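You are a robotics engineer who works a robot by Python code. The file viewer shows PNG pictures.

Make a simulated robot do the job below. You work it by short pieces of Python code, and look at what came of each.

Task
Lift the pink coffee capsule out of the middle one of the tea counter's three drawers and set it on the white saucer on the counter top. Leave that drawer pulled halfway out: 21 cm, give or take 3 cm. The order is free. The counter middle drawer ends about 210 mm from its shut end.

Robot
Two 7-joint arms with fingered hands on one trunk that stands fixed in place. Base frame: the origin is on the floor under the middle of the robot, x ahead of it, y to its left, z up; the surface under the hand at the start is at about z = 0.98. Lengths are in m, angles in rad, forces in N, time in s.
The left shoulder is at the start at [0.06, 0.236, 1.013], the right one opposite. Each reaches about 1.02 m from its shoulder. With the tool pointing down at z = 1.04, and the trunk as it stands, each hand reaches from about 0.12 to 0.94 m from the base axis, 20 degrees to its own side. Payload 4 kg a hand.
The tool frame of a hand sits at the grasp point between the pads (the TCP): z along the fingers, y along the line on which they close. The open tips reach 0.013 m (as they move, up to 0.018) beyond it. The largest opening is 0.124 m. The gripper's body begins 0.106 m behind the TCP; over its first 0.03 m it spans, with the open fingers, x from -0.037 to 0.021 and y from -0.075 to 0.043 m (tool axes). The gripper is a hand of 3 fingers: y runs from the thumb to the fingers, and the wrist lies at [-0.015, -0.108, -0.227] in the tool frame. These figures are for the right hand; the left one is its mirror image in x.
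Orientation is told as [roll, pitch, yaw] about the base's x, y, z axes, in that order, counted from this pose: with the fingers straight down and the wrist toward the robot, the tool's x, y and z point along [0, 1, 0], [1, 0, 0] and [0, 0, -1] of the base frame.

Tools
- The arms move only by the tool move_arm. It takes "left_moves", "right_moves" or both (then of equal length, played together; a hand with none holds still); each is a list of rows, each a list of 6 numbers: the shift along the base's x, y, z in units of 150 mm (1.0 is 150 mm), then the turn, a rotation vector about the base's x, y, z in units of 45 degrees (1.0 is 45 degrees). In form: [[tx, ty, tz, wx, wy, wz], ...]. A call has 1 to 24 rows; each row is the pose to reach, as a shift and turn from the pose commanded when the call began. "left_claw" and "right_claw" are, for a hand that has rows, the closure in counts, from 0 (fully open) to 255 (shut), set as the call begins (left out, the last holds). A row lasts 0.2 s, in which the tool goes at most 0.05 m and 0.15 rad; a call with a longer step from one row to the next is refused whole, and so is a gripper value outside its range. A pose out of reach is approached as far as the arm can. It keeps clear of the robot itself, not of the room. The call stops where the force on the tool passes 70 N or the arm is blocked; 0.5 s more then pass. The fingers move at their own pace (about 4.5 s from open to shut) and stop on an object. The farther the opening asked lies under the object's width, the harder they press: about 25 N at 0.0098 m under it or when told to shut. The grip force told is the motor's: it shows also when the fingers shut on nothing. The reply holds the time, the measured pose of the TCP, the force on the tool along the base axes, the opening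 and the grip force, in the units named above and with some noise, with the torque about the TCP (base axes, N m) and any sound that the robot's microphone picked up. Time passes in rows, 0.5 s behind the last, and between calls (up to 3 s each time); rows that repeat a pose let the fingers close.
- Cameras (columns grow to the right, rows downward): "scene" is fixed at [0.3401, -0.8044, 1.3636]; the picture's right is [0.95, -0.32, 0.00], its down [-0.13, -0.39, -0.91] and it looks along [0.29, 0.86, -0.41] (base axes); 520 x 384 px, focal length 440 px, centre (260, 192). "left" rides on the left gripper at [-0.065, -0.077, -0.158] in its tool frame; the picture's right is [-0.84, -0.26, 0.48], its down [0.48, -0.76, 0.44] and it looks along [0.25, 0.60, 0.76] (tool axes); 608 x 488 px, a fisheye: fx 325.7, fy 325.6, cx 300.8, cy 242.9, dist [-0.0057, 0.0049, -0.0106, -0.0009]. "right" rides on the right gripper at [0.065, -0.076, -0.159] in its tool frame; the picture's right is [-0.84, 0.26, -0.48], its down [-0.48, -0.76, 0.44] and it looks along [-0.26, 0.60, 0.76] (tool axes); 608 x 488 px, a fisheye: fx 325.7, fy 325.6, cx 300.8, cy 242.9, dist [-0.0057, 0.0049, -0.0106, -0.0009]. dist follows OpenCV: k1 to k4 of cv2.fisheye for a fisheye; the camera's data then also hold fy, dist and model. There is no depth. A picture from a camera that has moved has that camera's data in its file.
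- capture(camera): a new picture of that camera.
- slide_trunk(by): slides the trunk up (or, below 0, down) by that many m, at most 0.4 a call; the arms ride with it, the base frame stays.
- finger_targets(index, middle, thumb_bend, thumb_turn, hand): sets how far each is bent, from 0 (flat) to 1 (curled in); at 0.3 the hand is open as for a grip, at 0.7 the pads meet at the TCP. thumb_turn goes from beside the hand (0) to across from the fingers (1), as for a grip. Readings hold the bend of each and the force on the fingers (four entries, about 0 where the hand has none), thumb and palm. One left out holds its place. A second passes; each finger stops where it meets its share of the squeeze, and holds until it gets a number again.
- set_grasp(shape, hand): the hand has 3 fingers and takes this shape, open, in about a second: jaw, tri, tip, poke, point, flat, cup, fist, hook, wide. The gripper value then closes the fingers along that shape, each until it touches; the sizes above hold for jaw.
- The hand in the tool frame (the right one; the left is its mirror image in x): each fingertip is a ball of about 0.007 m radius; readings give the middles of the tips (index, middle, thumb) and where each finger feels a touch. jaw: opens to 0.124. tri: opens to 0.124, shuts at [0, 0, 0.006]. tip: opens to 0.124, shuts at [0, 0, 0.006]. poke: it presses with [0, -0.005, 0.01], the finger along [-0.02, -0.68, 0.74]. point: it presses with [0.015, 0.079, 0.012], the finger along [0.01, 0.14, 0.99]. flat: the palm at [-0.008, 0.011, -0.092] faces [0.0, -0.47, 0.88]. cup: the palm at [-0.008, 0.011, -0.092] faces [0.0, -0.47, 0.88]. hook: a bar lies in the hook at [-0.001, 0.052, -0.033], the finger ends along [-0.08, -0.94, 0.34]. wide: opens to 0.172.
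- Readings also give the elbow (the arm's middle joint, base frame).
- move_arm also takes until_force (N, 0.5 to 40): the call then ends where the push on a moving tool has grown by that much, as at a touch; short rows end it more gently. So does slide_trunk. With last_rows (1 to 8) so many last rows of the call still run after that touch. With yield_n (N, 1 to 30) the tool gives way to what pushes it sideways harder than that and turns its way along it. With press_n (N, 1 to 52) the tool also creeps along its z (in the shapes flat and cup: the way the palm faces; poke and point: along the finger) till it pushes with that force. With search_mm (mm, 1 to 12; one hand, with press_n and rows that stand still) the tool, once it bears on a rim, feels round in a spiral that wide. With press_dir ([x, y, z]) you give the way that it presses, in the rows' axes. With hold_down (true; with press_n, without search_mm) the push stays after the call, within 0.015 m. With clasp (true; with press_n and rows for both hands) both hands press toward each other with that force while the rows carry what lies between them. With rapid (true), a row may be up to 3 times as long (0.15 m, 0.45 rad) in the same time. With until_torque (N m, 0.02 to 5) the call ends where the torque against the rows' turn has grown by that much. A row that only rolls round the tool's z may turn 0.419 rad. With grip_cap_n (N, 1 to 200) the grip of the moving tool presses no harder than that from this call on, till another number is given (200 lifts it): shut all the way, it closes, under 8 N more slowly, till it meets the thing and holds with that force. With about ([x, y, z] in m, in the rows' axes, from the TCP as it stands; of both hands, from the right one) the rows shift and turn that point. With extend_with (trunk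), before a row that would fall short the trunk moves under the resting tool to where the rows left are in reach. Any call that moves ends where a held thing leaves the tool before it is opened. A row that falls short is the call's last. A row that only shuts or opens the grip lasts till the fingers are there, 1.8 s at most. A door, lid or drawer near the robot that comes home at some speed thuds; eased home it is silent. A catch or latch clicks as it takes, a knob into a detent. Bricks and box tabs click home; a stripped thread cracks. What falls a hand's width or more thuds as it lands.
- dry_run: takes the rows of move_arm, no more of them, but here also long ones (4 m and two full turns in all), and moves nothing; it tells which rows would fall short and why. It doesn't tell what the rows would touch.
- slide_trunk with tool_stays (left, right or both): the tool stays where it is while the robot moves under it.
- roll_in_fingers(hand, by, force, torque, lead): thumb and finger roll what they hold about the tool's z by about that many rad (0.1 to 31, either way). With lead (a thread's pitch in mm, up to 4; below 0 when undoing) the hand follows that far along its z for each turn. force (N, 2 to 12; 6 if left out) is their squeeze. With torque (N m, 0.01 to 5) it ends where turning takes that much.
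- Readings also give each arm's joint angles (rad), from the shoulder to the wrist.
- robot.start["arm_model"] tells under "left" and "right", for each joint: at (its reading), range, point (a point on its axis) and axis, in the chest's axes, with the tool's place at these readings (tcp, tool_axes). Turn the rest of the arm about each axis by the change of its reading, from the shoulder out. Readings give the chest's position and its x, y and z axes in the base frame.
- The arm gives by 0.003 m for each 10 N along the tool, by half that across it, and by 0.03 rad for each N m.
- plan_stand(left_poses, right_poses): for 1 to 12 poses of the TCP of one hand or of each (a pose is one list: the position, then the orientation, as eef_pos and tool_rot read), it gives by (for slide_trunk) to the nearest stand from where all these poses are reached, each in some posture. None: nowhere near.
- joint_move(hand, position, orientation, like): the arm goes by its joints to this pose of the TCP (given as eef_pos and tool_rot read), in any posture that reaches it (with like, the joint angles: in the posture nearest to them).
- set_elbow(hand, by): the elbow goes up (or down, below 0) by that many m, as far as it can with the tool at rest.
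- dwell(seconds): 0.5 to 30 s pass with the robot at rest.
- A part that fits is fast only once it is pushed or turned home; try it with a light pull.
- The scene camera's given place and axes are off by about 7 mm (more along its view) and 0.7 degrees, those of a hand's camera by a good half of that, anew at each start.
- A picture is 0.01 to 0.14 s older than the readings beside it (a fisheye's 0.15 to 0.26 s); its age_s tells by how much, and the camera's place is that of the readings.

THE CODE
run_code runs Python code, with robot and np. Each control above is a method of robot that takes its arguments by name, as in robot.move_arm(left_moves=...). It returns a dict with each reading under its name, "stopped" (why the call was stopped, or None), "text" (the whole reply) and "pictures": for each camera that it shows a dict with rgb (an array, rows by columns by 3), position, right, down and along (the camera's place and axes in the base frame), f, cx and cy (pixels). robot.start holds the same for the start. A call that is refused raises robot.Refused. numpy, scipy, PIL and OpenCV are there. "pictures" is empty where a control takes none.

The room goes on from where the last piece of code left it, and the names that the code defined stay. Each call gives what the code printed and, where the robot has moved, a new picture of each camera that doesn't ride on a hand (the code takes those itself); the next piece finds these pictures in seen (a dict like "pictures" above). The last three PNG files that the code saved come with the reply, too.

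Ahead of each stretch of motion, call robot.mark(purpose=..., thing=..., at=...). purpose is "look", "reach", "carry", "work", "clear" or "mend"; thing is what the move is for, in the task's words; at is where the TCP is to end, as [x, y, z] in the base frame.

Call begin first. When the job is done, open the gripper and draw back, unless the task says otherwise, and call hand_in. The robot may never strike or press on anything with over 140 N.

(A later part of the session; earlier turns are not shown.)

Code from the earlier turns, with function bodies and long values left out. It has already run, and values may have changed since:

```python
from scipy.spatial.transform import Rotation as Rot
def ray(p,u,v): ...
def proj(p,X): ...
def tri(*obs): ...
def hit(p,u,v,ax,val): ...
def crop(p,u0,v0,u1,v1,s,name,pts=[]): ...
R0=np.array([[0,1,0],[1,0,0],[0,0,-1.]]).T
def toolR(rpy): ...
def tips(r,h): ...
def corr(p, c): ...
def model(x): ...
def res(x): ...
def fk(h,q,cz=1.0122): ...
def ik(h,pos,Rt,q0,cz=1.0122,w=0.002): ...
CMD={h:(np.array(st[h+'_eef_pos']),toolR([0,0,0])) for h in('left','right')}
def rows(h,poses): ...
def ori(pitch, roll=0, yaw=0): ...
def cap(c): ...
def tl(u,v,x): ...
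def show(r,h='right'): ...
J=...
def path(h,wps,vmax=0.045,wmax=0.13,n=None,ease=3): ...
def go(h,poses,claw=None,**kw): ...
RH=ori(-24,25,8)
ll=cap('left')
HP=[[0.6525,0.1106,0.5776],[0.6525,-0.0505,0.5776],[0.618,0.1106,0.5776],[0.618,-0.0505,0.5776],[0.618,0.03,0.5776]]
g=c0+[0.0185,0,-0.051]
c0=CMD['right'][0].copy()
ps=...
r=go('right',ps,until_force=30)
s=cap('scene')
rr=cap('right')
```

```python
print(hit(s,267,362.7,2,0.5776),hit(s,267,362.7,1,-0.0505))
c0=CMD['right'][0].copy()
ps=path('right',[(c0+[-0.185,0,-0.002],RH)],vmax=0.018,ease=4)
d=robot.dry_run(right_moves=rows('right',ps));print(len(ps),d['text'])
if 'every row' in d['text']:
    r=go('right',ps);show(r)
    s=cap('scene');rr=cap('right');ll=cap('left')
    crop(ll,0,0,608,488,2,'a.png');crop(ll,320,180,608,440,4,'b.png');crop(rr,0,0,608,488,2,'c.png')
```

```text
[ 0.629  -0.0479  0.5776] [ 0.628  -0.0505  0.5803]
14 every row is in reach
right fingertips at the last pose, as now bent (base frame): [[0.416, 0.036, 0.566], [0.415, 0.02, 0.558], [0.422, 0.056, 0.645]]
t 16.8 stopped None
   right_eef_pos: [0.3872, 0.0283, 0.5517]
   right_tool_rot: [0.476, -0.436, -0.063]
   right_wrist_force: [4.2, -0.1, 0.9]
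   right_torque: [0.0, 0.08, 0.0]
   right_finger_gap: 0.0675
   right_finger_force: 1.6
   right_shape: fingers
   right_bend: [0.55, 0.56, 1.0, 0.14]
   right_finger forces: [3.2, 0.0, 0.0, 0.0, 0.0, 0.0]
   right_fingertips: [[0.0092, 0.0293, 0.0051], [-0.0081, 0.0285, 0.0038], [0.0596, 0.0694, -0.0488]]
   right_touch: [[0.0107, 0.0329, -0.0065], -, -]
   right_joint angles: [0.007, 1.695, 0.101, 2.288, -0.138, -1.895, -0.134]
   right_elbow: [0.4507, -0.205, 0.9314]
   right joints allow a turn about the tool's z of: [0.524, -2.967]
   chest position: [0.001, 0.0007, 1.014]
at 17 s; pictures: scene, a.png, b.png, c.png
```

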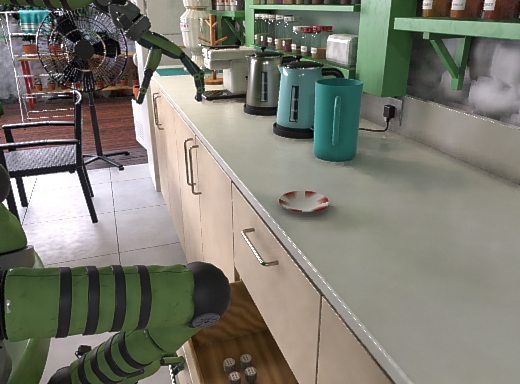

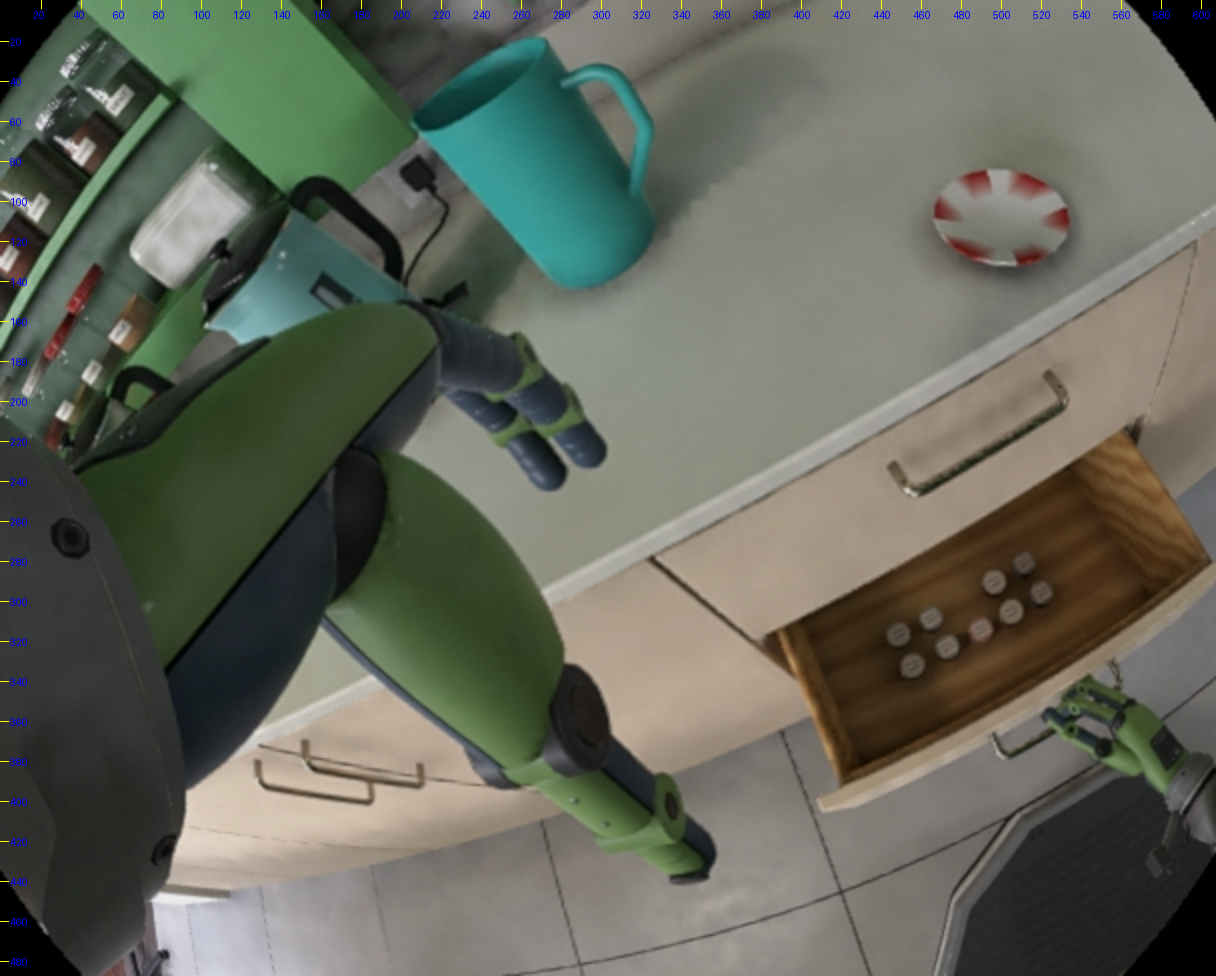

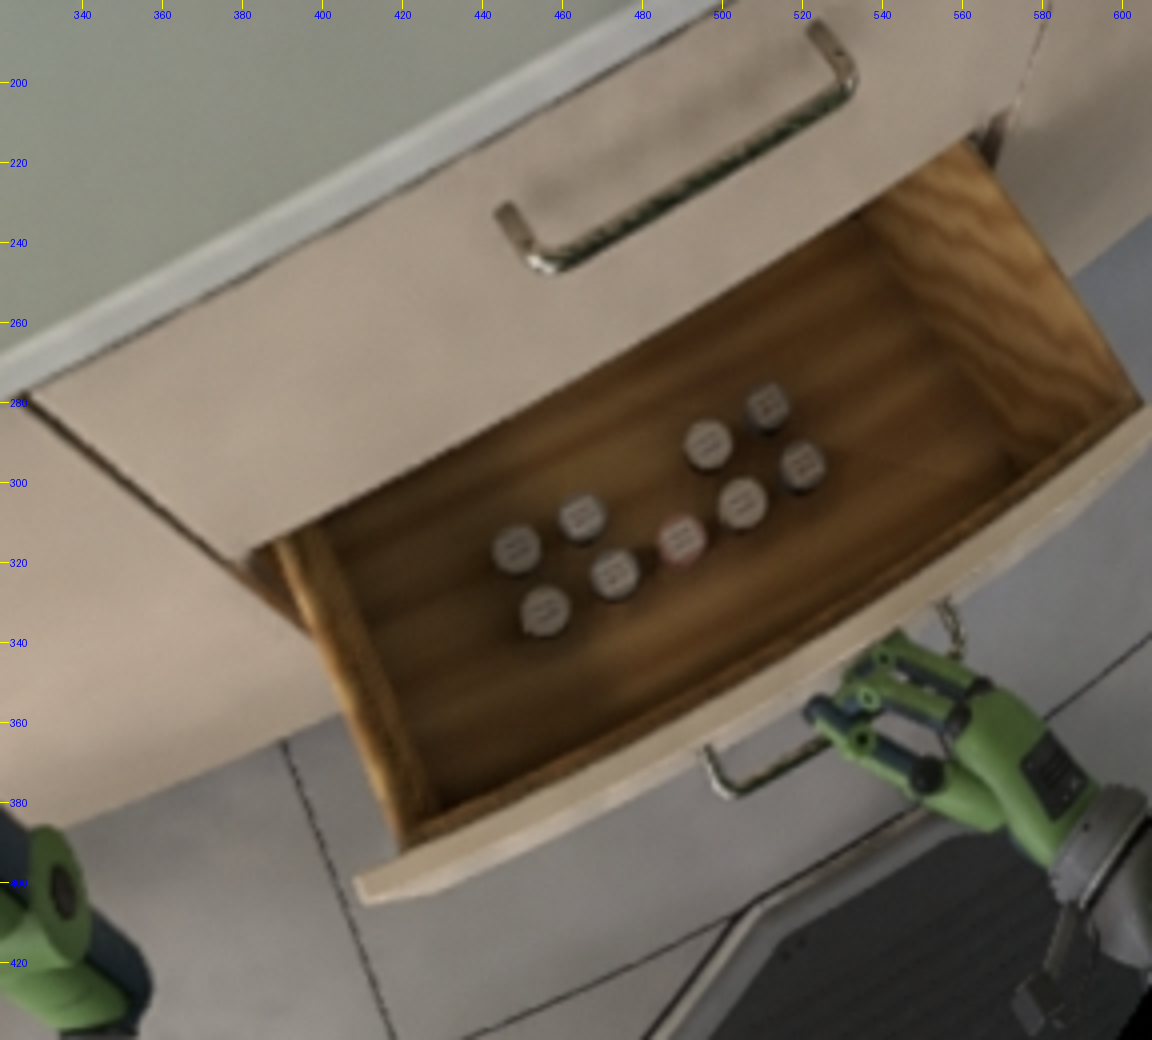

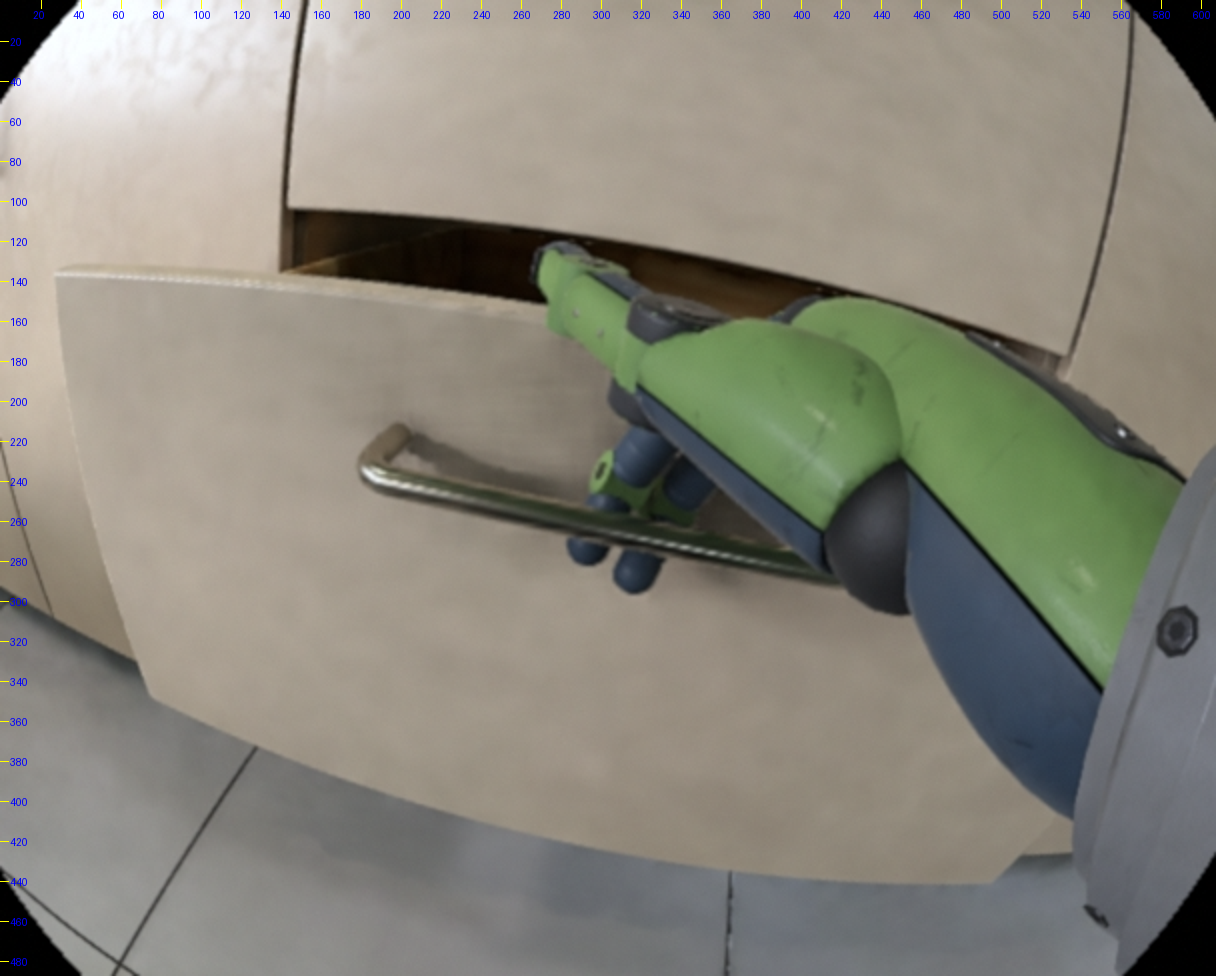

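```python
def avg(c,n=6):
    pp=[cap(c) for _ in range(n)];q=dict(pp[0]);q['rgb']=np.mean([p['rgb'].astype(float) for p in pp],0).astype(np.uint8)
    for k in('position','right','down','along'):q[k]=np.mean([p[k] for p in pp],0)
    return q
def bright(p,gn=1.7):
    q=dict(p);q['rgb']=np.clip(p['rgb']*gn,0,255).astype(np.uint8);return q
s1=avg('scene');l1=avg('left');r1=rr;rOpen=r
crop(bright(s1),165,300,305,384,8,'a.png');crop(bright(l1),430,265,540,350,10,'b.png')
```

```text
at 17 s; pictures: a.png, b.png
```

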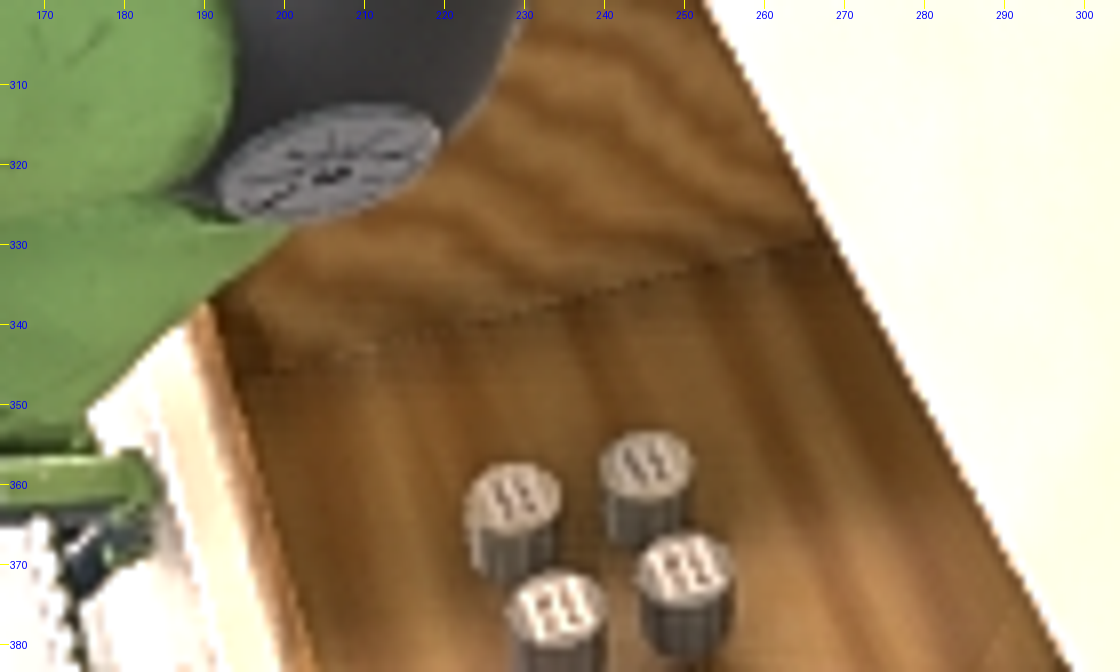

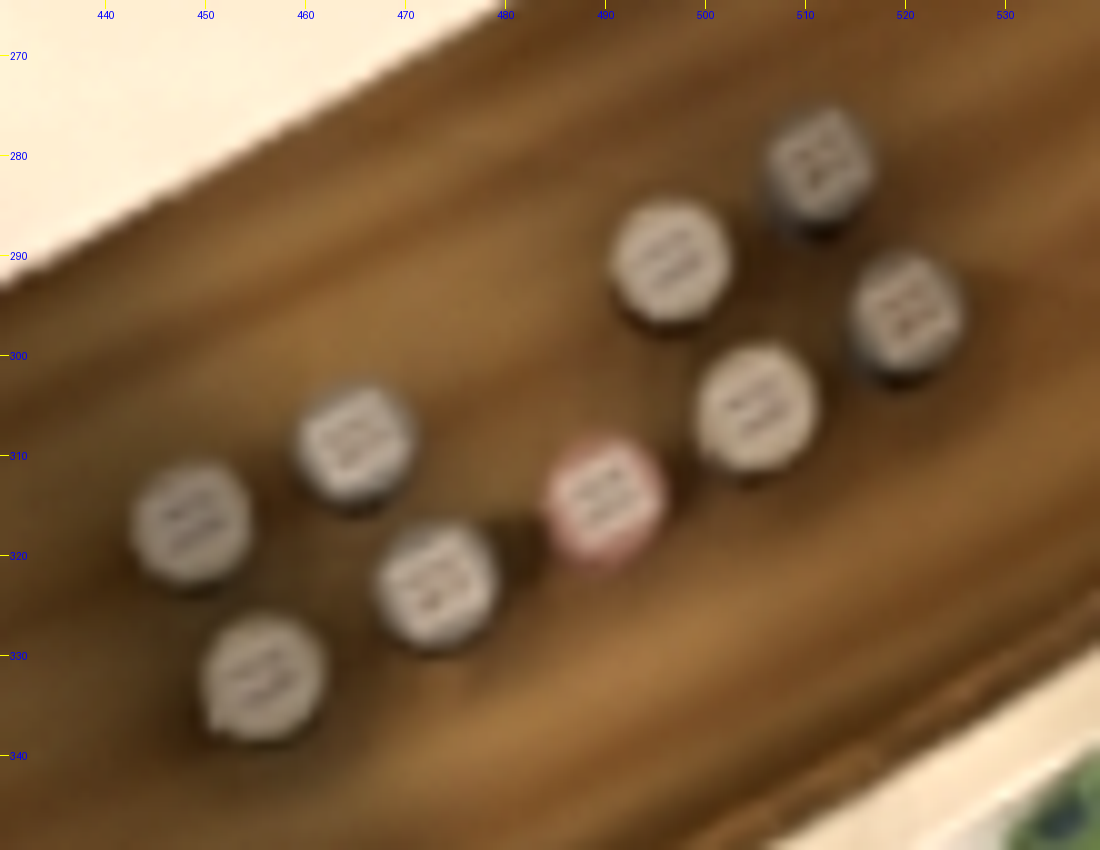

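```python
zs=[]
for a,b in[((228.6,361.7),(455.8,332)),((245.2,357.6),(448.6,316.6)),((234,375.4),(473.1,322.7)),((250,370.7),(465,308.5))]:
    X,e=tri((s1,*a),(l1,*b));print(X,e);zs.append(X[2])
zt=np.mean(zs)
CAP=[hit(l1,*uv,2,zt) for uv in[(490,314),(455.8,332),(448.6,316.6),(473.1,322.7),(465,308.5),(505.3,305),(496.5,290.5),(520.2,295.7),(511.5,281)]]
print(np.array(CAP))
print('dia',np.linalg.norm(hit(s1,222.7,362.5,2,zt)-hit(s1,234.6,361,2,zt)))
c=CAP[4];print('bottom',hit(s1,250.2,381.5,1,c[1]-0.016))
print('floor/wall',hit(s1,230,338.3,1,0.275),hit(l1,405,325,2,0.38),hit(l1,428,378,2,0.38),hit(l1,545,252,2,0.38))
print('front top',hit(l1,411,405.5,2,0.629),hit(l1,408,399,2,0.629),tri((l1,411,405.5),(r1,27.5,136)))
print('handle foot',tri((l1,496,366.5),(r1,200,215.5)))
print('inner front',hit(s1,190,337.5,2,0.60),hit(s1,203,383,2,0.60),hit(l1,505,345,2,0.6),hit(l1,540,324,2,0.6))
print('side top',hit(l1,389,316,0,0.66),hit(l1,420,390,0,0.462),hit(l1,604,280,0,0.462))
```

```text
[0.5862 0.1535 0.4108] [0.0018, 0.0018]
[0.6363 0.1526 0.4108] [0.0013, 0.0013]
[0.5863 0.0987 0.4108] [0.0014, 0.0014]
[0.6341 0.1007 0.4102] [0.0014, 0.0014]
[[ 0.5854  0.045   0.4106]
 [ 0.5881  0.1533  0.4106]
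 [ 0.6377  0.1526  0.4106]
 [ 0.5877  0.0986  0.4106]
 [ 0.6354  0.1006  0.4106]
 [ 0.5851 -0.0059  0.4106]
 [ 0.6348 -0.0043  0.4106]
 [ 0.5853 -0.0574  0.4106]
 [ 0.6356 -0.0572  0.4106]]
dia 0.034742796175699864
bottom [0.6277 0.0846 0.3867]
floor/wall [0.6223 0.275  0.3842] [0.6842 0.2783 0.38  ] [0.509  0.2772 0.38  ] [ 0.6619 -0.2087  0.38  ]
front top [0.4438 0.3084 0.629 ] [0.4595 0.3094 0.629 ] (array([0.4442, 0.3091, 0.6237]), [0.0002, 0.0002])
handle foot (array([0.4417, 0.1107, 0.5762]), [0.001, 0.001])
inner front [0.4683 0.0744 0.6   ] [ 0.4674 -0.078   0.6   ] [0.472  0.0766 0.6   ] [ 0.4707 -0.0148  0.6   ]
side top [0.66   0.2843 0.5957] [0.462  0.271  0.6935] [ 0.462  -0.1917  0.6345]
at 17 s; pictures: none, as the robot has not moved
```

```python
def ori2(roll,pitch,yaw): return Rot.from_euler('xyz',[roll,pitch,yaw],degrees=True).as_matrix()@R0
RG=ori2(17,6,30)
WR=np.array([-0.015,-0.108,-0.227]);CAM=np.array([0.065,-0.076,-0.159])
G=np.array([0.587,0.045,0.406])
print('wrist',G+RG@WR,'cam',G+RG@CAM,'camback',G+RG@(CAM-0.03*np.array([-0.26,0.6,0.76])),'mcp',G+RG@[-0.02,0.06,-0.085])
c0=CMD['right'][0].copy();mt=np.array([-0.0081,0.0285,0.004]);t0=c0+RH@mt
Ru=ori(-27,25,8)
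UP=np.array([0.50,0.03,0.72]);RU=ori2(18,0,25)
ps1=[(t0+[0.002,0,0.006]-ori(-25.5,25,8)@mt,ori(-25.5,25,8)),(t0+[0.005,0,0.014]-Ru@mt,Ru),(t0+[0.0055,0,0.024]-Ru@mt,Ru),(t0+[0.004,0,0.037]-Ru@mt,Ru)]
sv=CMD['right'];CMD['right']=ps1[-1]
ps2=path('right',[([0.397,0.028,0.64],ori(-22,25,12)),([0.43,0.029,0.69],ori2(22,-14,14)),(UP,RU)],vmax=0.035,ease=2)
CMD['right']=sv
ps=ps1+ps2
ex=[(np.array([0.555,0.04,0.62]),RG),(np.array([0.565,0.045,0.50]),RG),(G,RG)]
print(len(ps),robot.dry_run(right_moves=rows('right',ps+ex))['text'])
q=np.array(rOpen['right_joint angles'])
for p,Rt in ps+ex:
    q,e=ik('right',p,Rt,q,w=0.006);pts=fk('right',q)[2];print(p.round(3),'tip',(p+Rt@mt).round(3),'dip',(p+Rt@J['mDIP']).round(3),'kn',(p+Rt@[-0.0096,0.0707,-0.0375]).round(3),q.round(2),round(e,4),pts[3].round(2),pts[5].round(2))
```

```text
wrist [ 0.5536 -0.0675  0.6288] cam [0.5292 0.0297 0.5841] camback [0.5155 0.0227 0.6099] mcp [0.6675 0.0407 0.4748]
12 right hand would fall short: row 5, 6, 7, 8, 9, 10, 11, 12, 13 (row 5: the arm would meet the robot's body; short by 0.016 m and 0.017 rad; another posture of the arm reaches the last pose; with extend_with the robot looks for a place from which the rows are in reach)
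right fingertips at the last pose, as now bent (base frame): [[0.608, 0.069, 0.403], [0.615, 0.053, 0.399], [0.632, 0.12, 0.464]]
[0.388 0.028 0.555] tip [0.416 0.02  0.561] dip [0.428 0.012 0.577] kn [ 0.437 -0.002  0.612] [ 0.    1.71  0.1   2.29 -0.14 -1.93 -0.14] 0.0 [ 0.45 -0.2   0.93] [ 0.2  -0.08  0.68]
[0.391 0.028 0.563] tip [0.419 0.02  0.569] dip [0.431 0.012 0.585] kn [ 0.438 -0.002  0.621] [ 0.    1.7   0.11  2.29 -0.14 -1.96 -0.14] 0.0 [ 0.45 -0.2   0.93] [ 0.2  -0.08  0.68]
[0.392 0.028 0.573] tip [0.42  0.02  0.579] dip [0.431 0.012 0.595] kn [ 0.439 -0.002  0.631] [-0.    1.68  0.12  2.32 -0.13 -1.96 -0.15] 0.0 [ 0.45 -0.2   0.94] [ 0.2  -0.08  0.69]
[0.39  0.028 0.586] tip [0.418 0.02  0.592] dip [0.43  0.012 0.608] kn [ 0.437 -0.002  0.644] [-0.    1.66  0.14  2.35 -0.12 -1.97 -0.16] 0.0 [ 0.45 -0.2   0.94] [ 0.2  -0.08  0.71]
[0.391 0.028 0.601] tip [0.419 0.021 0.608] dip [0.431 0.012 0.623] kn [ 0.439 -0.001  0.659] [-0.01  1.62  0.14  2.39 -0.12 -1.95 -0.17] 0.0 [ 0.46 -0.21  0.96] [ 0.2  -0.08  0.72]
[0.395 0.028 0.632] tip [0.424 0.023 0.638] dip [0.437 0.015 0.653] kn [0.446 0.002 0.689] [-0.02  1.49  0.16  2.47 -0.11 -1.86 -0.18] 0.0 [ 0.46 -0.22  1.01] [ 0.21 -0.09  0.76]
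[0.405 0.028 0.66 ] tip [0.434 0.025 0.664] dip [0.448 0.019 0.679] kn [0.461 0.008 0.714] [-0.03  1.33  0.18  2.53 -0.09 -1.65 -0.19] 0.0001 [ 0.46 -0.24  1.07] [ 0.24 -0.1   0.8 ]
[0.418 0.029 0.678] tip [0.448 0.028 0.68 ] dip [0.463 0.024 0.694] kn [0.479 0.016 0.729] [-0.03  1.16  0.2   2.53 -0.04 -1.39 -0.2 ] 0.0001 [ 0.44 -0.26  1.13] [ 0.28 -0.1   0.84]
[0.434 0.029 0.693] tip [0.464 0.031 0.693] dip [0.481 0.028 0.706] kn [0.5   0.023 0.74 ] [-0.04  1.02  0.22  2.5  -0.01 -1.11 -0.22] 0.0001 [ 0.42 -0.27  1.19] [ 0.31 -0.1   0.87]
[0.457 0.029 0.706] tip [0.486 0.033 0.704] dip [0.504 0.033 0.715] kn [0.526 0.031 0.748] [-0.06  0.91  0.22  2.42  0.02 -0.82 -0.24] 0.0001 [ 0.4  -0.28  1.22] [ 0.36 -0.1   0.9 ]
[0.485 0.03  0.716] tip [0.514 0.035 0.711] dip [0.532 0.036 0.722] kn [0.557 0.038 0.752] [-0.1   0.85  0.19  2.3   0.06 -0.54 -0.27] 0.0001 [ 0.38 -0.28  1.25] [ 0.41 -0.1   0.92]
[0.5  0.03 0.72] tip [0.529 0.036 0.714] dip [0.548 0.038 0.723] kn [0.573 0.041 0.753] [-0.12  0.84  0.17  2.22  0.08 -0.4  -0.29] 0.0 [ 0.38 -0.27  1.25] [ 0.44 -0.09  0.93]
[0.555 0.04  0.62 ] tip [0.582 0.048 0.611] dip [0.602 0.052 0.619] kn [0.629 0.059 0.645] [-0.1   1.11  0.12  1.88  0.01 -0.2  -0.35] 0.0001 [ 0.43 -0.25  1.16] [ 0.52 -0.07  0.84]
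[0.565 0.045 0.5  ] tip [0.592 0.053 0.491] dip [0.612 0.057 0.499] kn [0.639 0.064 0.525] [-0.01  1.39  0.13  1.66 -0.08 -0.25 -0.38] 0.0001 [ 0.46 -0.24  1.05] [ 0.53 -0.07  0.72]
[0.587 0.045 0.406] tip [0.614 0.053 0.397] dip [0.634 0.057 0.405] kn [0.661 0.064 0.431] [ 0.07  1.63  0.16  1.36 -0.16 -0.18 -0.42] 0.0001 [ 0.46 -0.24  0.95] [ 0.55 -0.07  0.63]
at 17 s; pictures: scene
```

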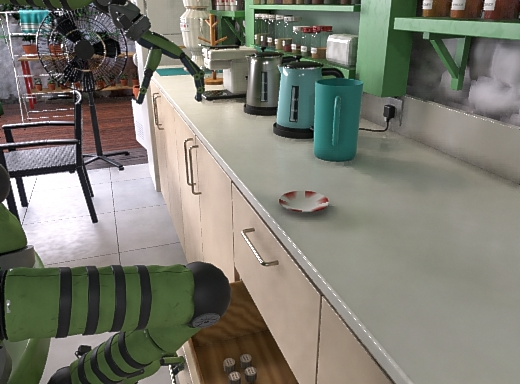

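```python
def seg(a,b,r,n=4): return [(np.array(a)+(np.array(b)-np.array(a))*t,r) for t in np.linspace(0,1,n)]
BODY=seg([-0.014,0.042,-0.088],[-0.018,-0.02,-0.12],0.017)+seg([0.01,0.04,-0.09],[0.002,-0.02,-0.12],0.017)+seg([-0.015,-0.048,-0.147],WR,0.045)+[(CAM-0.012*np.array([-0.26,0.6,0.76]),0.024)]
HOOK=seg([-0.014,0.045,-0.082],J['mPIP'],0.0105)+seg(J['mPIP'],J['mDIP'],0.0085)+seg(J['mDIP'],mt,0.007)+seg(J['iPIP'],J['iDIP'],0.0085)+seg(J['iDIP'],J['iTip'],0.007)+seg(J['th'],J['thJ'],0.011)+seg(J['thJ'],[0.01,-0.02,-0.11],0.015)
BOX={'front':([0.4425,-0.25,0.35],[0.462,0.31,0.629]),'infront':([0.46,-0.22,0.37],[0.473,0.29,0.60]),'top':([0.6525,-1,0.632],[1.2,1,0.96]),'counter':([0.626,-1,0.955],[1.3,2,0.982]),
 'thandle':([0.613,-0.056,0.852],[0.6525,0.116,0.862]),'bar':([0.4035,-0.056,0.573],[0.4135,0.116,0.583]),'rside':([0.46,-0.225,0.37],[0.9,-0.208,0.60]),'floor':([0.46,-0.22,0.37],[0.9,0.29,0.384])}
def clear(p,Rt,hand,pts=None):
    sp=[(p+Rt@c,r_) for c,r_ in hand]
    if pts is not None: sp+=seg(pts[5],pts[4],0.05,8)+seg(pts[4],pts[3],0.06,3)
    out={}
    for k,(lo,hi) in BOX.items():
        d=min(np.linalg.norm(np.maximum(np.maximum(np.array(lo)-c,c-np.array(hi)),0))-r_ for c,r_ in sp)
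        if d<0.04:out[k]=int(round(d*1000))
    return out
def check(ps,hand,q):
    q=np.array(q)
    for p,Rt in ps:
        q,e=ik('right',p,Rt,q,w=0.006);pts=fk('right',q)[2];print(p.round(3),q.round(2),round(e,3),'wr',pts[5].round(3),clear(p,Rt,hand,pts))
def at(t,Rm): return (np.array(t)-Rm@mt,Rm)
ps1=[at(t0+[0.002,0,0.006],ori(-25,26,8)),at(t0+[0.005,0,0.014],ori(-26.5,28,8)),at(t0+[0.0055,0,0.024],ori(-27,31,9)),at(t0+[0.003,0,0.038],ori(-27,34,12))]
CMD['right']=ps1[-1]
ps2=path('right',[at([0.412,0.015,0.645],ori(-25,42,26)),at([0.455,0.015,0.685],ori(-17,36,30)),(UP,RU)],vmax=0.035,ease=2)
CMD['right']=sv;ps=ps1+ps2
print(len(ps),robot.dry_run(right_moves=rows('right',ps+ex))['text'])
check(ps,BODY+HOOK,rOpen['right_joint angles'])
```

```text
14 every row is in reach
right fingertips at the last pose, as now bent (base frame): [[0.608, 0.069, 0.403], [0.615, 0.053, 0.399], [0.632, 0.12, 0.464]]
[0.388 0.028 0.556] [ 0.01  1.7   0.1   2.29 -0.15 -1.92 -0.12] 0.0 wr [ 0.199 -0.08   0.681] {'front': 6, 'infront': 23, 'bar': -2}
[0.391 0.028 0.563] [ 0.02  1.7   0.1   2.29 -0.18 -1.95 -0.1 ] 0.0 wr [ 0.198 -0.082  0.68 ] {'front': 3, 'infront': 21, 'bar': 0}
[0.392 0.028 0.573] [ 0.02  1.69  0.08  2.3  -0.24 -1.97 -0.07] 0.0 wr [ 0.198 -0.09   0.681] {'front': 3, 'infront': 20, 'bar': -1}
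[0.389 0.027 0.587] [ 0.01  1.68  0.03  2.32 -0.32 -1.99 -0.04] 0.0 wr [ 0.198 -0.105  0.683] {'front': 5, 'infront': 24, 'bar': 4}
[0.387 0.026 0.594] [ 0.07  1.68  0.02  2.32 -0.45 -1.99 -0.08] 0.0 wr [ 0.197 -0.117  0.677] {'front': 7, 'infront': 28, 'bar': 11}
[0.384 0.021 0.613] [ 0.1   1.65 -0.04  2.33 -0.63 -1.99 -0.1 ] 0.0 wr [ 0.203 -0.143  0.674] {'front': 12, 'bar': 32}
[0.387 0.016 0.644] [ 0.05  1.54 -0.11  2.38 -0.73 -1.93 -0.06] 0.0 wr [ 0.225 -0.168  0.699] {'front': 30}
[0.412 0.013 0.667] [-0.01  1.36 -0.13  2.43 -0.68 -1.74 -0.  ] 0.0 wr [ 0.266 -0.177  0.745] {'front': 40}
[0.436 0.012 0.684] [-0.09  1.19 -0.13  2.45 -0.59 -1.52  0.05] 0.0 wr [ 0.303 -0.173  0.789] {}
[0.456 0.013 0.698] [-0.17  1.05 -0.13  2.45 -0.51 -1.28  0.11] 0.0 wr [ 0.336 -0.163  0.831] {}
[0.473 0.016 0.709] [-0.24  0.94 -0.13  2.41 -0.45 -1.03  0.16] 0.0 wr [ 0.367 -0.147  0.868] {}
[0.486 0.021 0.716] [-0.31  0.87 -0.13  2.35 -0.4  -0.78  0.2 ] 0.0 wr [ 0.397 -0.128  0.898] {}
[0.496 0.027 0.72 ] [-0.37  0.84 -0.13  2.27 -0.35 -0.54  0.23] 0.0 wr [ 0.425 -0.105  0.922] {}
[0.5  0.03 0.72] [-0.4   0.83 -0.13  2.22 -0.32 -0.43  0.25] 0.0 wr [ 0.438 -0.092  0.931] {}
at 17 s; pictures: scene
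```

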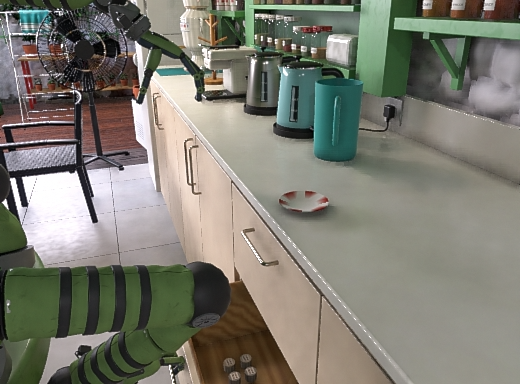

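```python
ps1=[at(t0+[0.002,0,0.006],ori(-25,26,8)),at(t0+[0.005,0,0.014],ori(-26.5,28,8)),at(t0+[0.0055,0,0.024],ori(-26.5,31,9)),at(t0+[0.002,0,0.038],ori(-25.5,34,12))]
CMD['right']=ps1[-1]
ps2=path('right',[at([0.412,0.015,0.645],ori(-22,42,26)),at([0.455,0.015,0.685],ori(-15,36,30)),(UP,RU)],vmax=0.035,ease=2)
CMD['right']=sv;ps=ps1+ps2
d=robot.dry_run(right_moves=rows('right',ps+ex));print(d['text'])
assert 'every row' in d['text']
robot.mark(purpose='clear',thing="middle drawer's handle",at=[float(v) for v in UP])
r=go('right',ps);show(r)
if not r['stopped']:
    robot.mark(purpose='reach',thing="pink coffee capsule",at=[float(v) for v in G])
    r=robot.set_grasp(shape='jaw',hand='right');show(r)
r2=avg('right',4);l2=avg('left',4);rUp=r
crop(r2,0,0,608,488,2,'a.png',CAP);crop(l2,320,180,608,440,4,'b.png',[[0.4425,0.1106,0.5776],[0.4425,-0.0505,0.5776]])
```

```text
every row is in reach
right fingertips at the last pose, as now bent (base frame): [[0.608, 0.069, 0.403], [0.615, 0.053, 0.399], [0.632, 0.12, 0.464]]
t 20.4 stopped None
   right_eef_pos: [0.4986, 0.0311, 0.722]
   right_tool_rot: [0.311, 0.0, 0.437]
   right_wrist_force: [0.2, -0.3, -0.6]
   right_torque: [0.01, 0.0, 0.0]
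   right_finger_gap: 0.0695
   right_finger_force: 0.2
   right_shape: fingers
   right_bend: [0.58, 0.56, 1.0, 0.14]
   right_finger forces: [0.0, 0.1, 0.0, 0.0, 0.0, 0.0]
   right_fingertips: [[0.0083, 0.0273, 0.0046], [-0.0098, 0.0291, 0.0049], [0.0596, 0.0694, -0.0488]]
   right_joint angles: [-0.314, 0.819, -0.037, 2.231, -0.195, -0.414, 0.08]
   right_elbow: [0.3628, -0.2291, 1.275]
   right joints allow a turn about the tool's z of: [4.014, -0.698]
   chest position: [0.001, 0.0006, 1.014]
t 21.3 stopped None
   right_eef_pos: [0.4986, 0.031, 0.7216]
   right_tool_rot: [0.311, 0.0, 0.437]
   right_wrist_force: [-0.7, -0.2, 0.6]
   right_torque: [-0.03, -0.04, 0.01]
   right_finger_gap: 0.12
   right_finger_force: 0.0
   right_shape: jaw
   right_bend: [0.3, 0.3, 0.32, 0.95]
   right_finger forces: [0.1, 0.0, 0.1, 0.0, 0.1, 0.0]
   right_fingertips: [[0.0079, 0.0695, 0.005], [-0.0086, 0.0683, 0.0048], [0.0048, -0.0657, 0.0046]]
   right_joint angles: [-0.314, 0.82, -0.038, 2.231, -0.195, -0.415, 0.079]
   right_elbow: [0.3594, -0.2293, 1.2757]
   chest position: [0.001, 0.0006, 1.014]
at 21 s; pictures: scene, a.png, b.png
```

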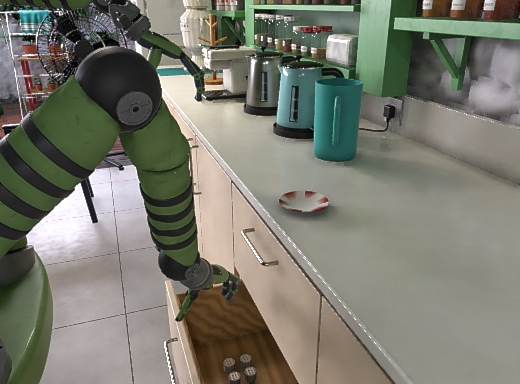

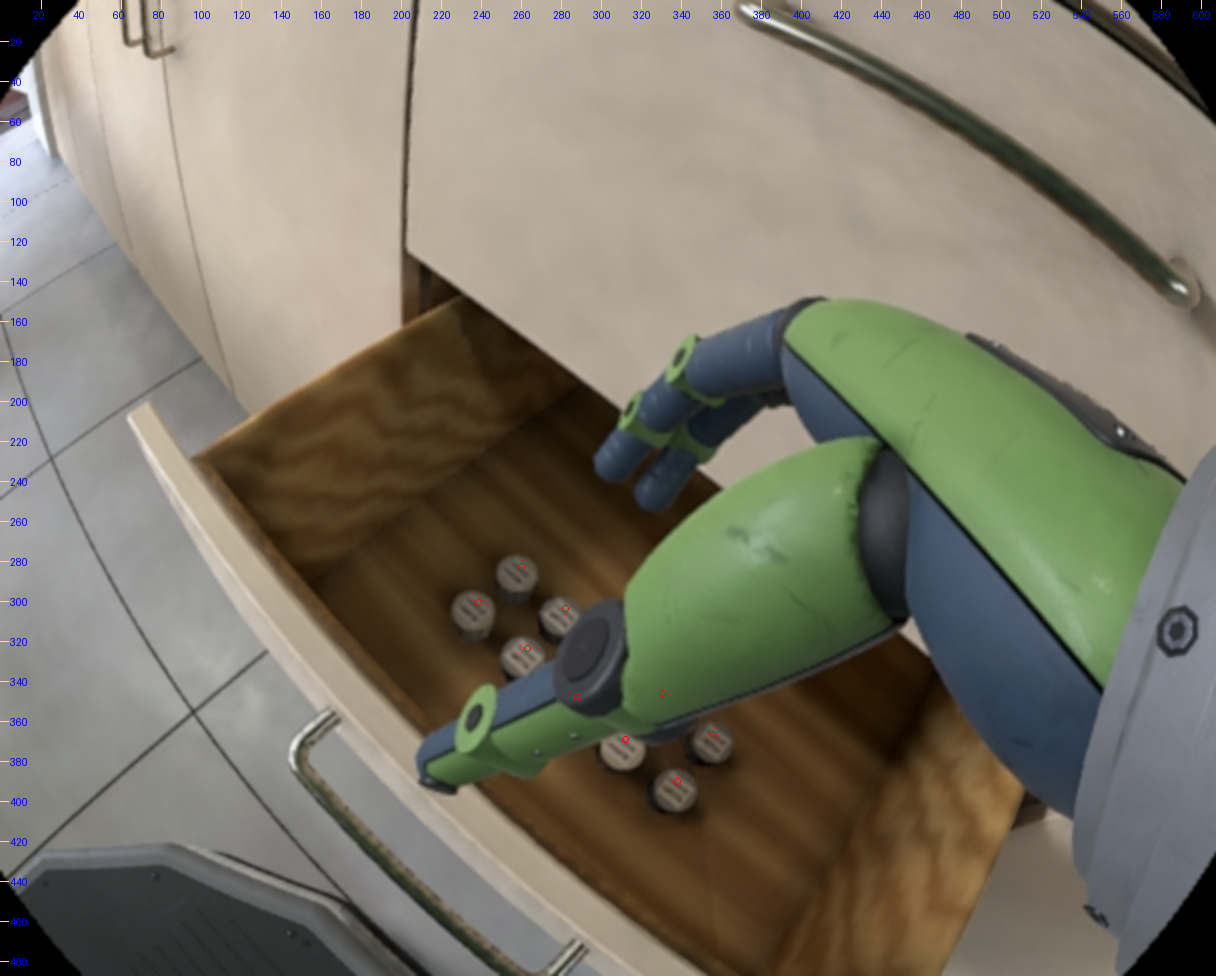

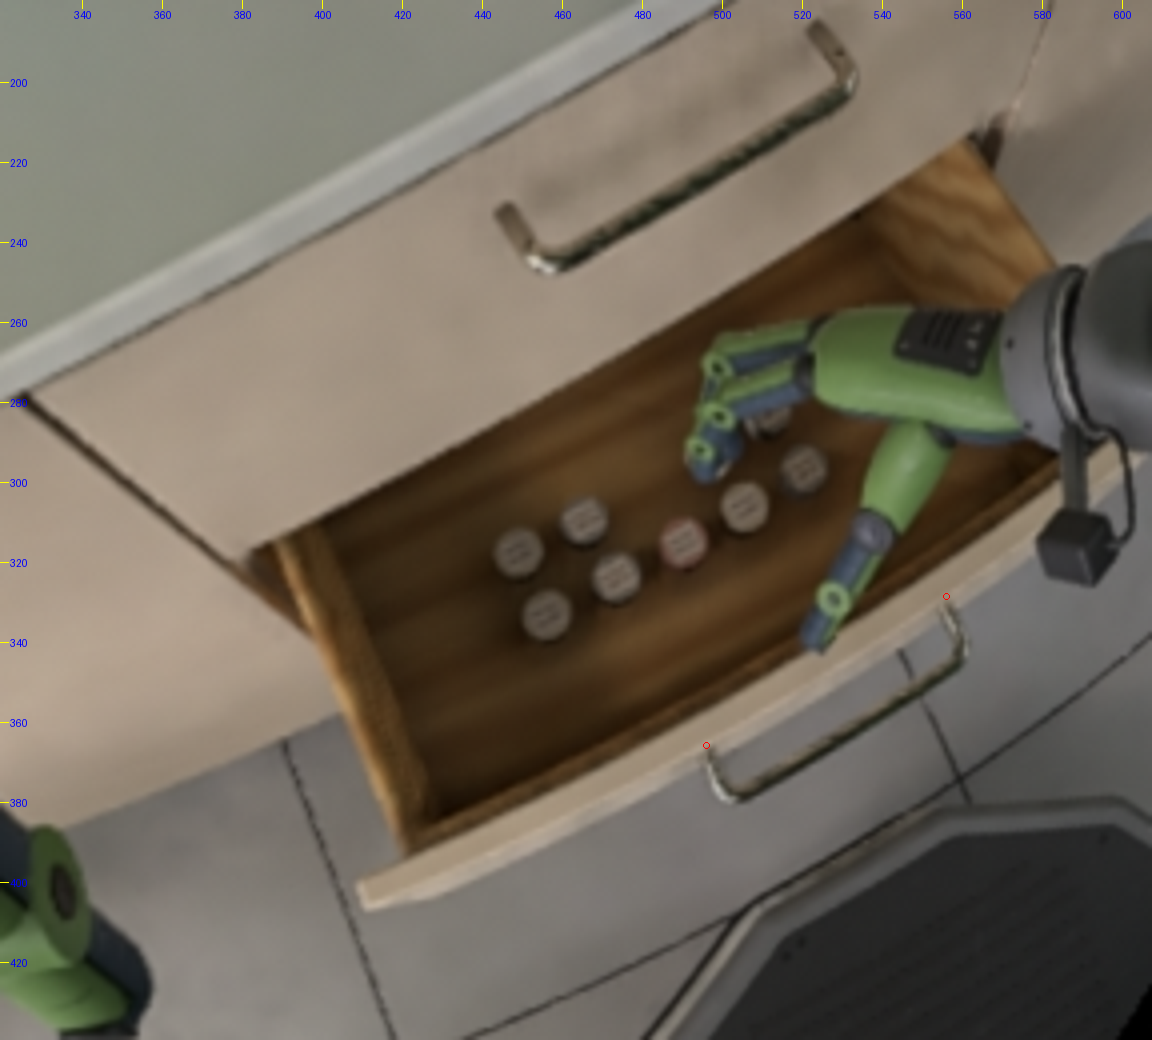

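```python
for a,b in[((235.8,305.3),(456,333)),((257.5,286.3),(449,317.3)),((260.5,327.5),(473.3,323.5)),((310,373.5),(505.5,305.8)),((336,394.5),(520.5,296.5))]:
    print(tri((r2,*a),(l2,*b)),hit(r2,*a,2,0.4106),hit(l2,*b,2,0.4106))
print(hit(l2,490.3,314.8,2,0.4106))
for k in('front','infront','bar'):BOX[k]=tuple(np.array(v)-[0.004,0,0] for v in BOX[k])
def jaw(gp):
    h=gp/2+0.007;f=(0.069-h)/0.062
    pip=np.array([0,0.077-0.028*f,-0.052+0.015*f]);dip=np.array([0,0.078-0.05*f,-0.0155+0.01*f]);tip=np.array([0,h,0.005]);o=[]
    for sx,a,b,c in((-1,.014,.011,.009),(1,.012,.009,.008)):
        o+=seg([sx*a,0.045,-0.082],pip+[sx*a,0,0],0.0115)+seg(pip+[sx*a,0,0],dip+[sx*b,0,0],0.0085)+seg(dip+[sx*b,0,0],tip+[sx*c,0,0],0.007)
    o+=seg([0,-h,0.005],[0,-0.035-h*.35,-0.045],0.0075)+seg([0,-0.035-h*.35,-0.045],[0,-0.03,-0.105],0.017)
    return o
G=np.array([0.583,0.045,0.406]);PG=G+[-0.003,0,0.04]
ps=path('right',[([0.545,0.04,0.645],ori2(17,4,30)),([0.56,0.044,0.53],RG),(PG,RG)],vmax=0.028,ease=3)
print(len(ps),robot.dry_run(right_moves=rows('right',ps+[(G,RG)]))['text'])
check(ps[:6],BODY+jaw(0.124),rUp['right_joint angles']);check(ps[5:]+[(G,RG)],BODY+jaw(0.075),rUp['right_joint angles'])
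```

```text
(array([0.5859, 0.1544, 0.3967]), [0.0022, 0.0022]) [0.5793 0.1509 0.4106] [0.5854 0.1541 0.4106]
(array([0.6362, 0.153 , 0.3997]), [0.0021, 0.0021]) [0.6296 0.1507 0.4106] [0.6355 0.1525 0.4106]
(array([0.586 , 0.0988, 0.3986]), [0.0019, 0.0019]) [0.5803 0.0973 0.4106] [0.5856 0.0991 0.4106]
(array([ 0.5859, -0.0091,  0.388 ]), [0.0016, 0.0016]) [ 0.5773 -0.0074  0.4106] [ 0.583  -0.0053  0.4106]
(array([ 0.5875, -0.0636,  0.3831]), [0.001, 0.001]) [ 0.578  -0.0591  0.4106] [ 0.583  -0.057   0.4106]
[0.5831 0.0453 0.4106]
13 every row is in reach
right fingertips at the last pose, as now bent (base frame): [[0.638, 0.087, 0.399], [0.645, 0.072, 0.394], [0.524, 0.018, 0.413]]
[0.506 0.031 0.713] [-0.3   0.85 -0.03  2.2  -0.21 -0.39  0.08] 0.0 wr [ 0.447 -0.09   0.925] {}
[0.517 0.034 0.7  ] [-0.27  0.89 -0.02  2.14 -0.25 -0.35  0.07] 0.0 wr [ 0.463 -0.087  0.914] {}
[0.531 0.037 0.678] [-0.24  0.95  0.    2.05 -0.29 -0.3   0.07] 0.0 wr [ 0.485 -0.082  0.895] {'top': 27}
[0.542 0.039 0.654] [-0.22  1.01  0.01  1.98 -0.31 -0.27  0.06] 0.0 wr [ 0.502 -0.077  0.873] {'front': 27, 'top': 15}
[0.548 0.041 0.628] [-0.2   1.08  0.01  1.93 -0.32 -0.26  0.05] 0.0 wr [ 0.51  -0.074  0.848] {'front': 22, 'infront': 27, 'top': 9}
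[0.552 0.042 0.602] [-0.19  1.14  0.01  1.88 -0.33 -0.27  0.05] 0.0 wr [ 0.516 -0.072  0.823] {'front': 26, 'infront': 15, 'top': 5}
[0.552 0.042 0.602] [-0.19  1.14  0.01  1.88 -0.33 -0.27  0.04] 0.0 wr [ 0.515 -0.072  0.823] {'infront': 36, 'top': 16}
[0.554 0.043 0.576] [-0.17  1.2   0.01  1.83 -0.34 -0.27  0.04] 0.0 wr [ 0.52  -0.07   0.798] {'infront': 38, 'top': 18}
[0.557 0.044 0.549] [-0.15  1.27  0.01  1.77 -0.35 -0.27  0.04] 0.0 wr [ 0.524 -0.069  0.772] {'infront': 38, 'top': 16}
[0.561 0.044 0.523] [-0.13  1.33  0.01  1.71 -0.36 -0.28  0.03] 0.0 wr [ 0.528 -0.068  0.746] {'top': 27}
[0.567 0.045 0.497] [-0.11  1.39  0.02  1.65 -0.38 -0.27  0.03] 0.0 wr [ 0.534 -0.068  0.72 ] {}
[0.573 0.045 0.472] [-0.08  1.45  0.02  1.57 -0.41 -0.26  0.02] 0.0 wr [ 0.54  -0.067  0.694] {'front': 36, 'top': 37}
[0.578 0.045 0.454] [-0.06  1.5   0.03  1.52 -0.42 -0.24  0.02] 0.0 wr [ 0.545 -0.067  0.677] {'front': 34, 'infront': 38, 'top': 39}
[0.58  0.045 0.446] [-0.05  1.52  0.04  1.49 -0.43 -0.24  0.02] 0.0 wr [ 0.547 -0.067  0.668] {'front': 35, 'infront': 35}
[0.583 0.045 0.406] [-0.01  1.62  0.05  1.38 -0.47 -0.22  0.01] 0.0 wr [ 0.55  -0.067  0.628] {'front': 38, 'infront': 27, 'floor': 3}
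at 21 s; pictures: scene
```

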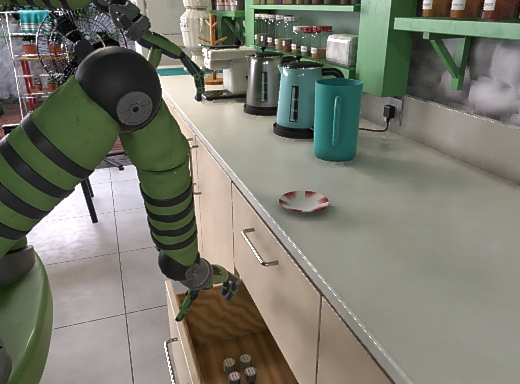

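```python
G=np.array([0.581,0.0445,0.406]);PG=G+[-0.002,0,0.04]
ps=path('right',[([0.538,0.04,0.645],ori2(17,2,42)),([0.55,0.044,0.54],ori2(17,4,40)),(PG,RG)],vmax=0.026,ease=3)
d=robot.dry_run(right_moves=rows('right',ps+[(G,RG)]));print(len(ps),d['text'])
check(ps[:6],BODY+jaw(0.115),rUp['right_joint angles']);check(ps[6:]+[(G,RG)],BODY+jaw(0.085),rUp['right_joint angles'])
ok=all(min(list(clear(p,Rt,BODY+jaw(0.105)).values())+[99])>=14 for p,Rt in ps)
print(ok)
if ok and 'every row' in d['text']:
    r=go('right',ps,claw=135);show(r);rPG=r
    r3=avg('right',4);l3=avg('left',4);s3=avg('scene',4)
    PK=[np.array([0.581,0.0445,0.4106]),np.array([0.581,0.0445,0.384])]
    crop(bright(r3,1.3),0,0,608,488,2,'a.png',PK+tips(r,'right'));crop(bright(l3,1.4),420,240,608,380,6,'b.png',PK+tips(r,'right'));crop(bright(s3,1.3),150,270,320,384,6,'c.png',tips(r,'right'))
```

```text
14 every row is in reach
right fingertips at the last pose, as now bent (base frame): [[0.636, 0.087, 0.399], [0.643, 0.072, 0.394], [0.522, 0.017, 0.413]]
[0.505 0.031 0.714] [-0.28  0.85 -0.01  2.19 -0.25 -0.39  0.07] 0.0 wr [ 0.448 -0.092  0.925] {}
[0.513 0.033 0.7  ] [-0.21  0.89  0.03  2.13 -0.34 -0.33  0.05] 0.0 wr [ 0.467 -0.093  0.913] {}
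[0.525 0.037 0.68 ] [-0.12  0.95  0.11  2.04 -0.46 -0.24  0.02] 0.0 wr [ 0.493 -0.091  0.894] {'top': 38}
[0.535 0.039 0.657] [-0.06  1.02  0.16  1.96 -0.53 -0.17 -0.01] 0.0 wr [ 0.512 -0.089  0.873] {'front': 30, 'top': 30}
[0.54  0.041 0.634] [-0.05  1.08  0.16  1.91 -0.55 -0.17 -0.02] 0.0 wr [ 0.52  -0.086  0.85 ] {'front': 25, 'infront': 31, 'top': 25}
[0.543 0.042 0.61 ] [-0.05  1.13  0.14  1.87 -0.55 -0.18 -0.02] 0.0 wr [ 0.524 -0.083  0.827] {'front': 28, 'infront': 18, 'top': 22}
[0.545 0.043 0.586] [-0.04  1.19  0.13  1.83 -0.53 -0.19 -0.06] 0.0 wr [ 0.526 -0.081  0.804] {'infront': 30, 'top': 26}
[0.547 0.044 0.562] [-0.04  1.24  0.12  1.78 -0.53 -0.2  -0.06] 0.0 wr [ 0.528 -0.079  0.781] {'infront': 32, 'top': 27}
[0.55  0.044 0.538] [-0.03  1.3   0.11  1.73 -0.53 -0.2  -0.06] 0.0 wr [ 0.531 -0.077  0.757] {'infront': 35, 'top': 27}
[0.555 0.044 0.514] [-0.03  1.35  0.1   1.68 -0.52 -0.21 -0.05] 0.0 wr [ 0.535 -0.075  0.735] {'infront': 39, 'top': 37}
[0.562 0.044 0.491] [-0.03  1.41  0.08  1.62 -0.49 -0.22 -0.04] 0.0 wr [ 0.538 -0.073  0.712] {}
[0.57  0.044 0.468] [-0.04  1.46  0.06  1.56 -0.46 -0.23 -0.02] 0.0 wr [ 0.542 -0.071  0.69 ] {'front': 32, 'top': 38}
[0.576 0.044 0.453] [-0.04  1.5   0.05  1.52 -0.43 -0.24 -0.01] 0.0 wr [ 0.545 -0.069  0.676] {'front': 32, 'infront': 36, 'top': 40}
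[0.579 0.044 0.446] [-0.05  1.52  0.04  1.5  -0.42 -0.24 -0.  ] 0.0 wr [ 0.546 -0.068  0.668] {'front': 34, 'infront': 34}
[0.581 0.044 0.406] [-0.01  1.61  0.06  1.39 -0.46 -0.22 -0.01] 0.0 wr [ 0.548 -0.068  0.628] {'front': 36, 'infront': 25, 'floor': 2}
True
t 24.8 stopped None
   right_eef_pos: [0.578, 0.0463, 0.4482]
   right_tool_rot: [0.3, 0.107, 0.523]
   right_wrist_force: [0.0, -0.1, -0.4]
   right_torque: [-0.01, 0.01, 0.0]
   right_finger_gap: 0.0577
   right_finger_force: 0.0
   right_shape: jaw
   right_bend: [0.51, 0.51, 0.52, 1.0]
   right_finger forces: [0.1, 0.0, 0.1, 0.0, 0.0, 0.0]
   right_fingertips: [[0.0078, 0.0356, 0.0055], [-0.0091, 0.0359, 0.0045], [-0.0003, -0.0365, 0.0067]]
   right_joint angles: [-0.058, 1.511, 0.033, 1.503, -0.433, -0.244, 0.026]
   right_elbow: [0.4591, -0.2064, 1.0064]
   right joints allow a turn about the tool's z of: [2.443, -1.745]
   chest position: [0.0014, 0.0007, 1.014]
at 25 s; pictures: scene, a.png, b.png, c.png
```

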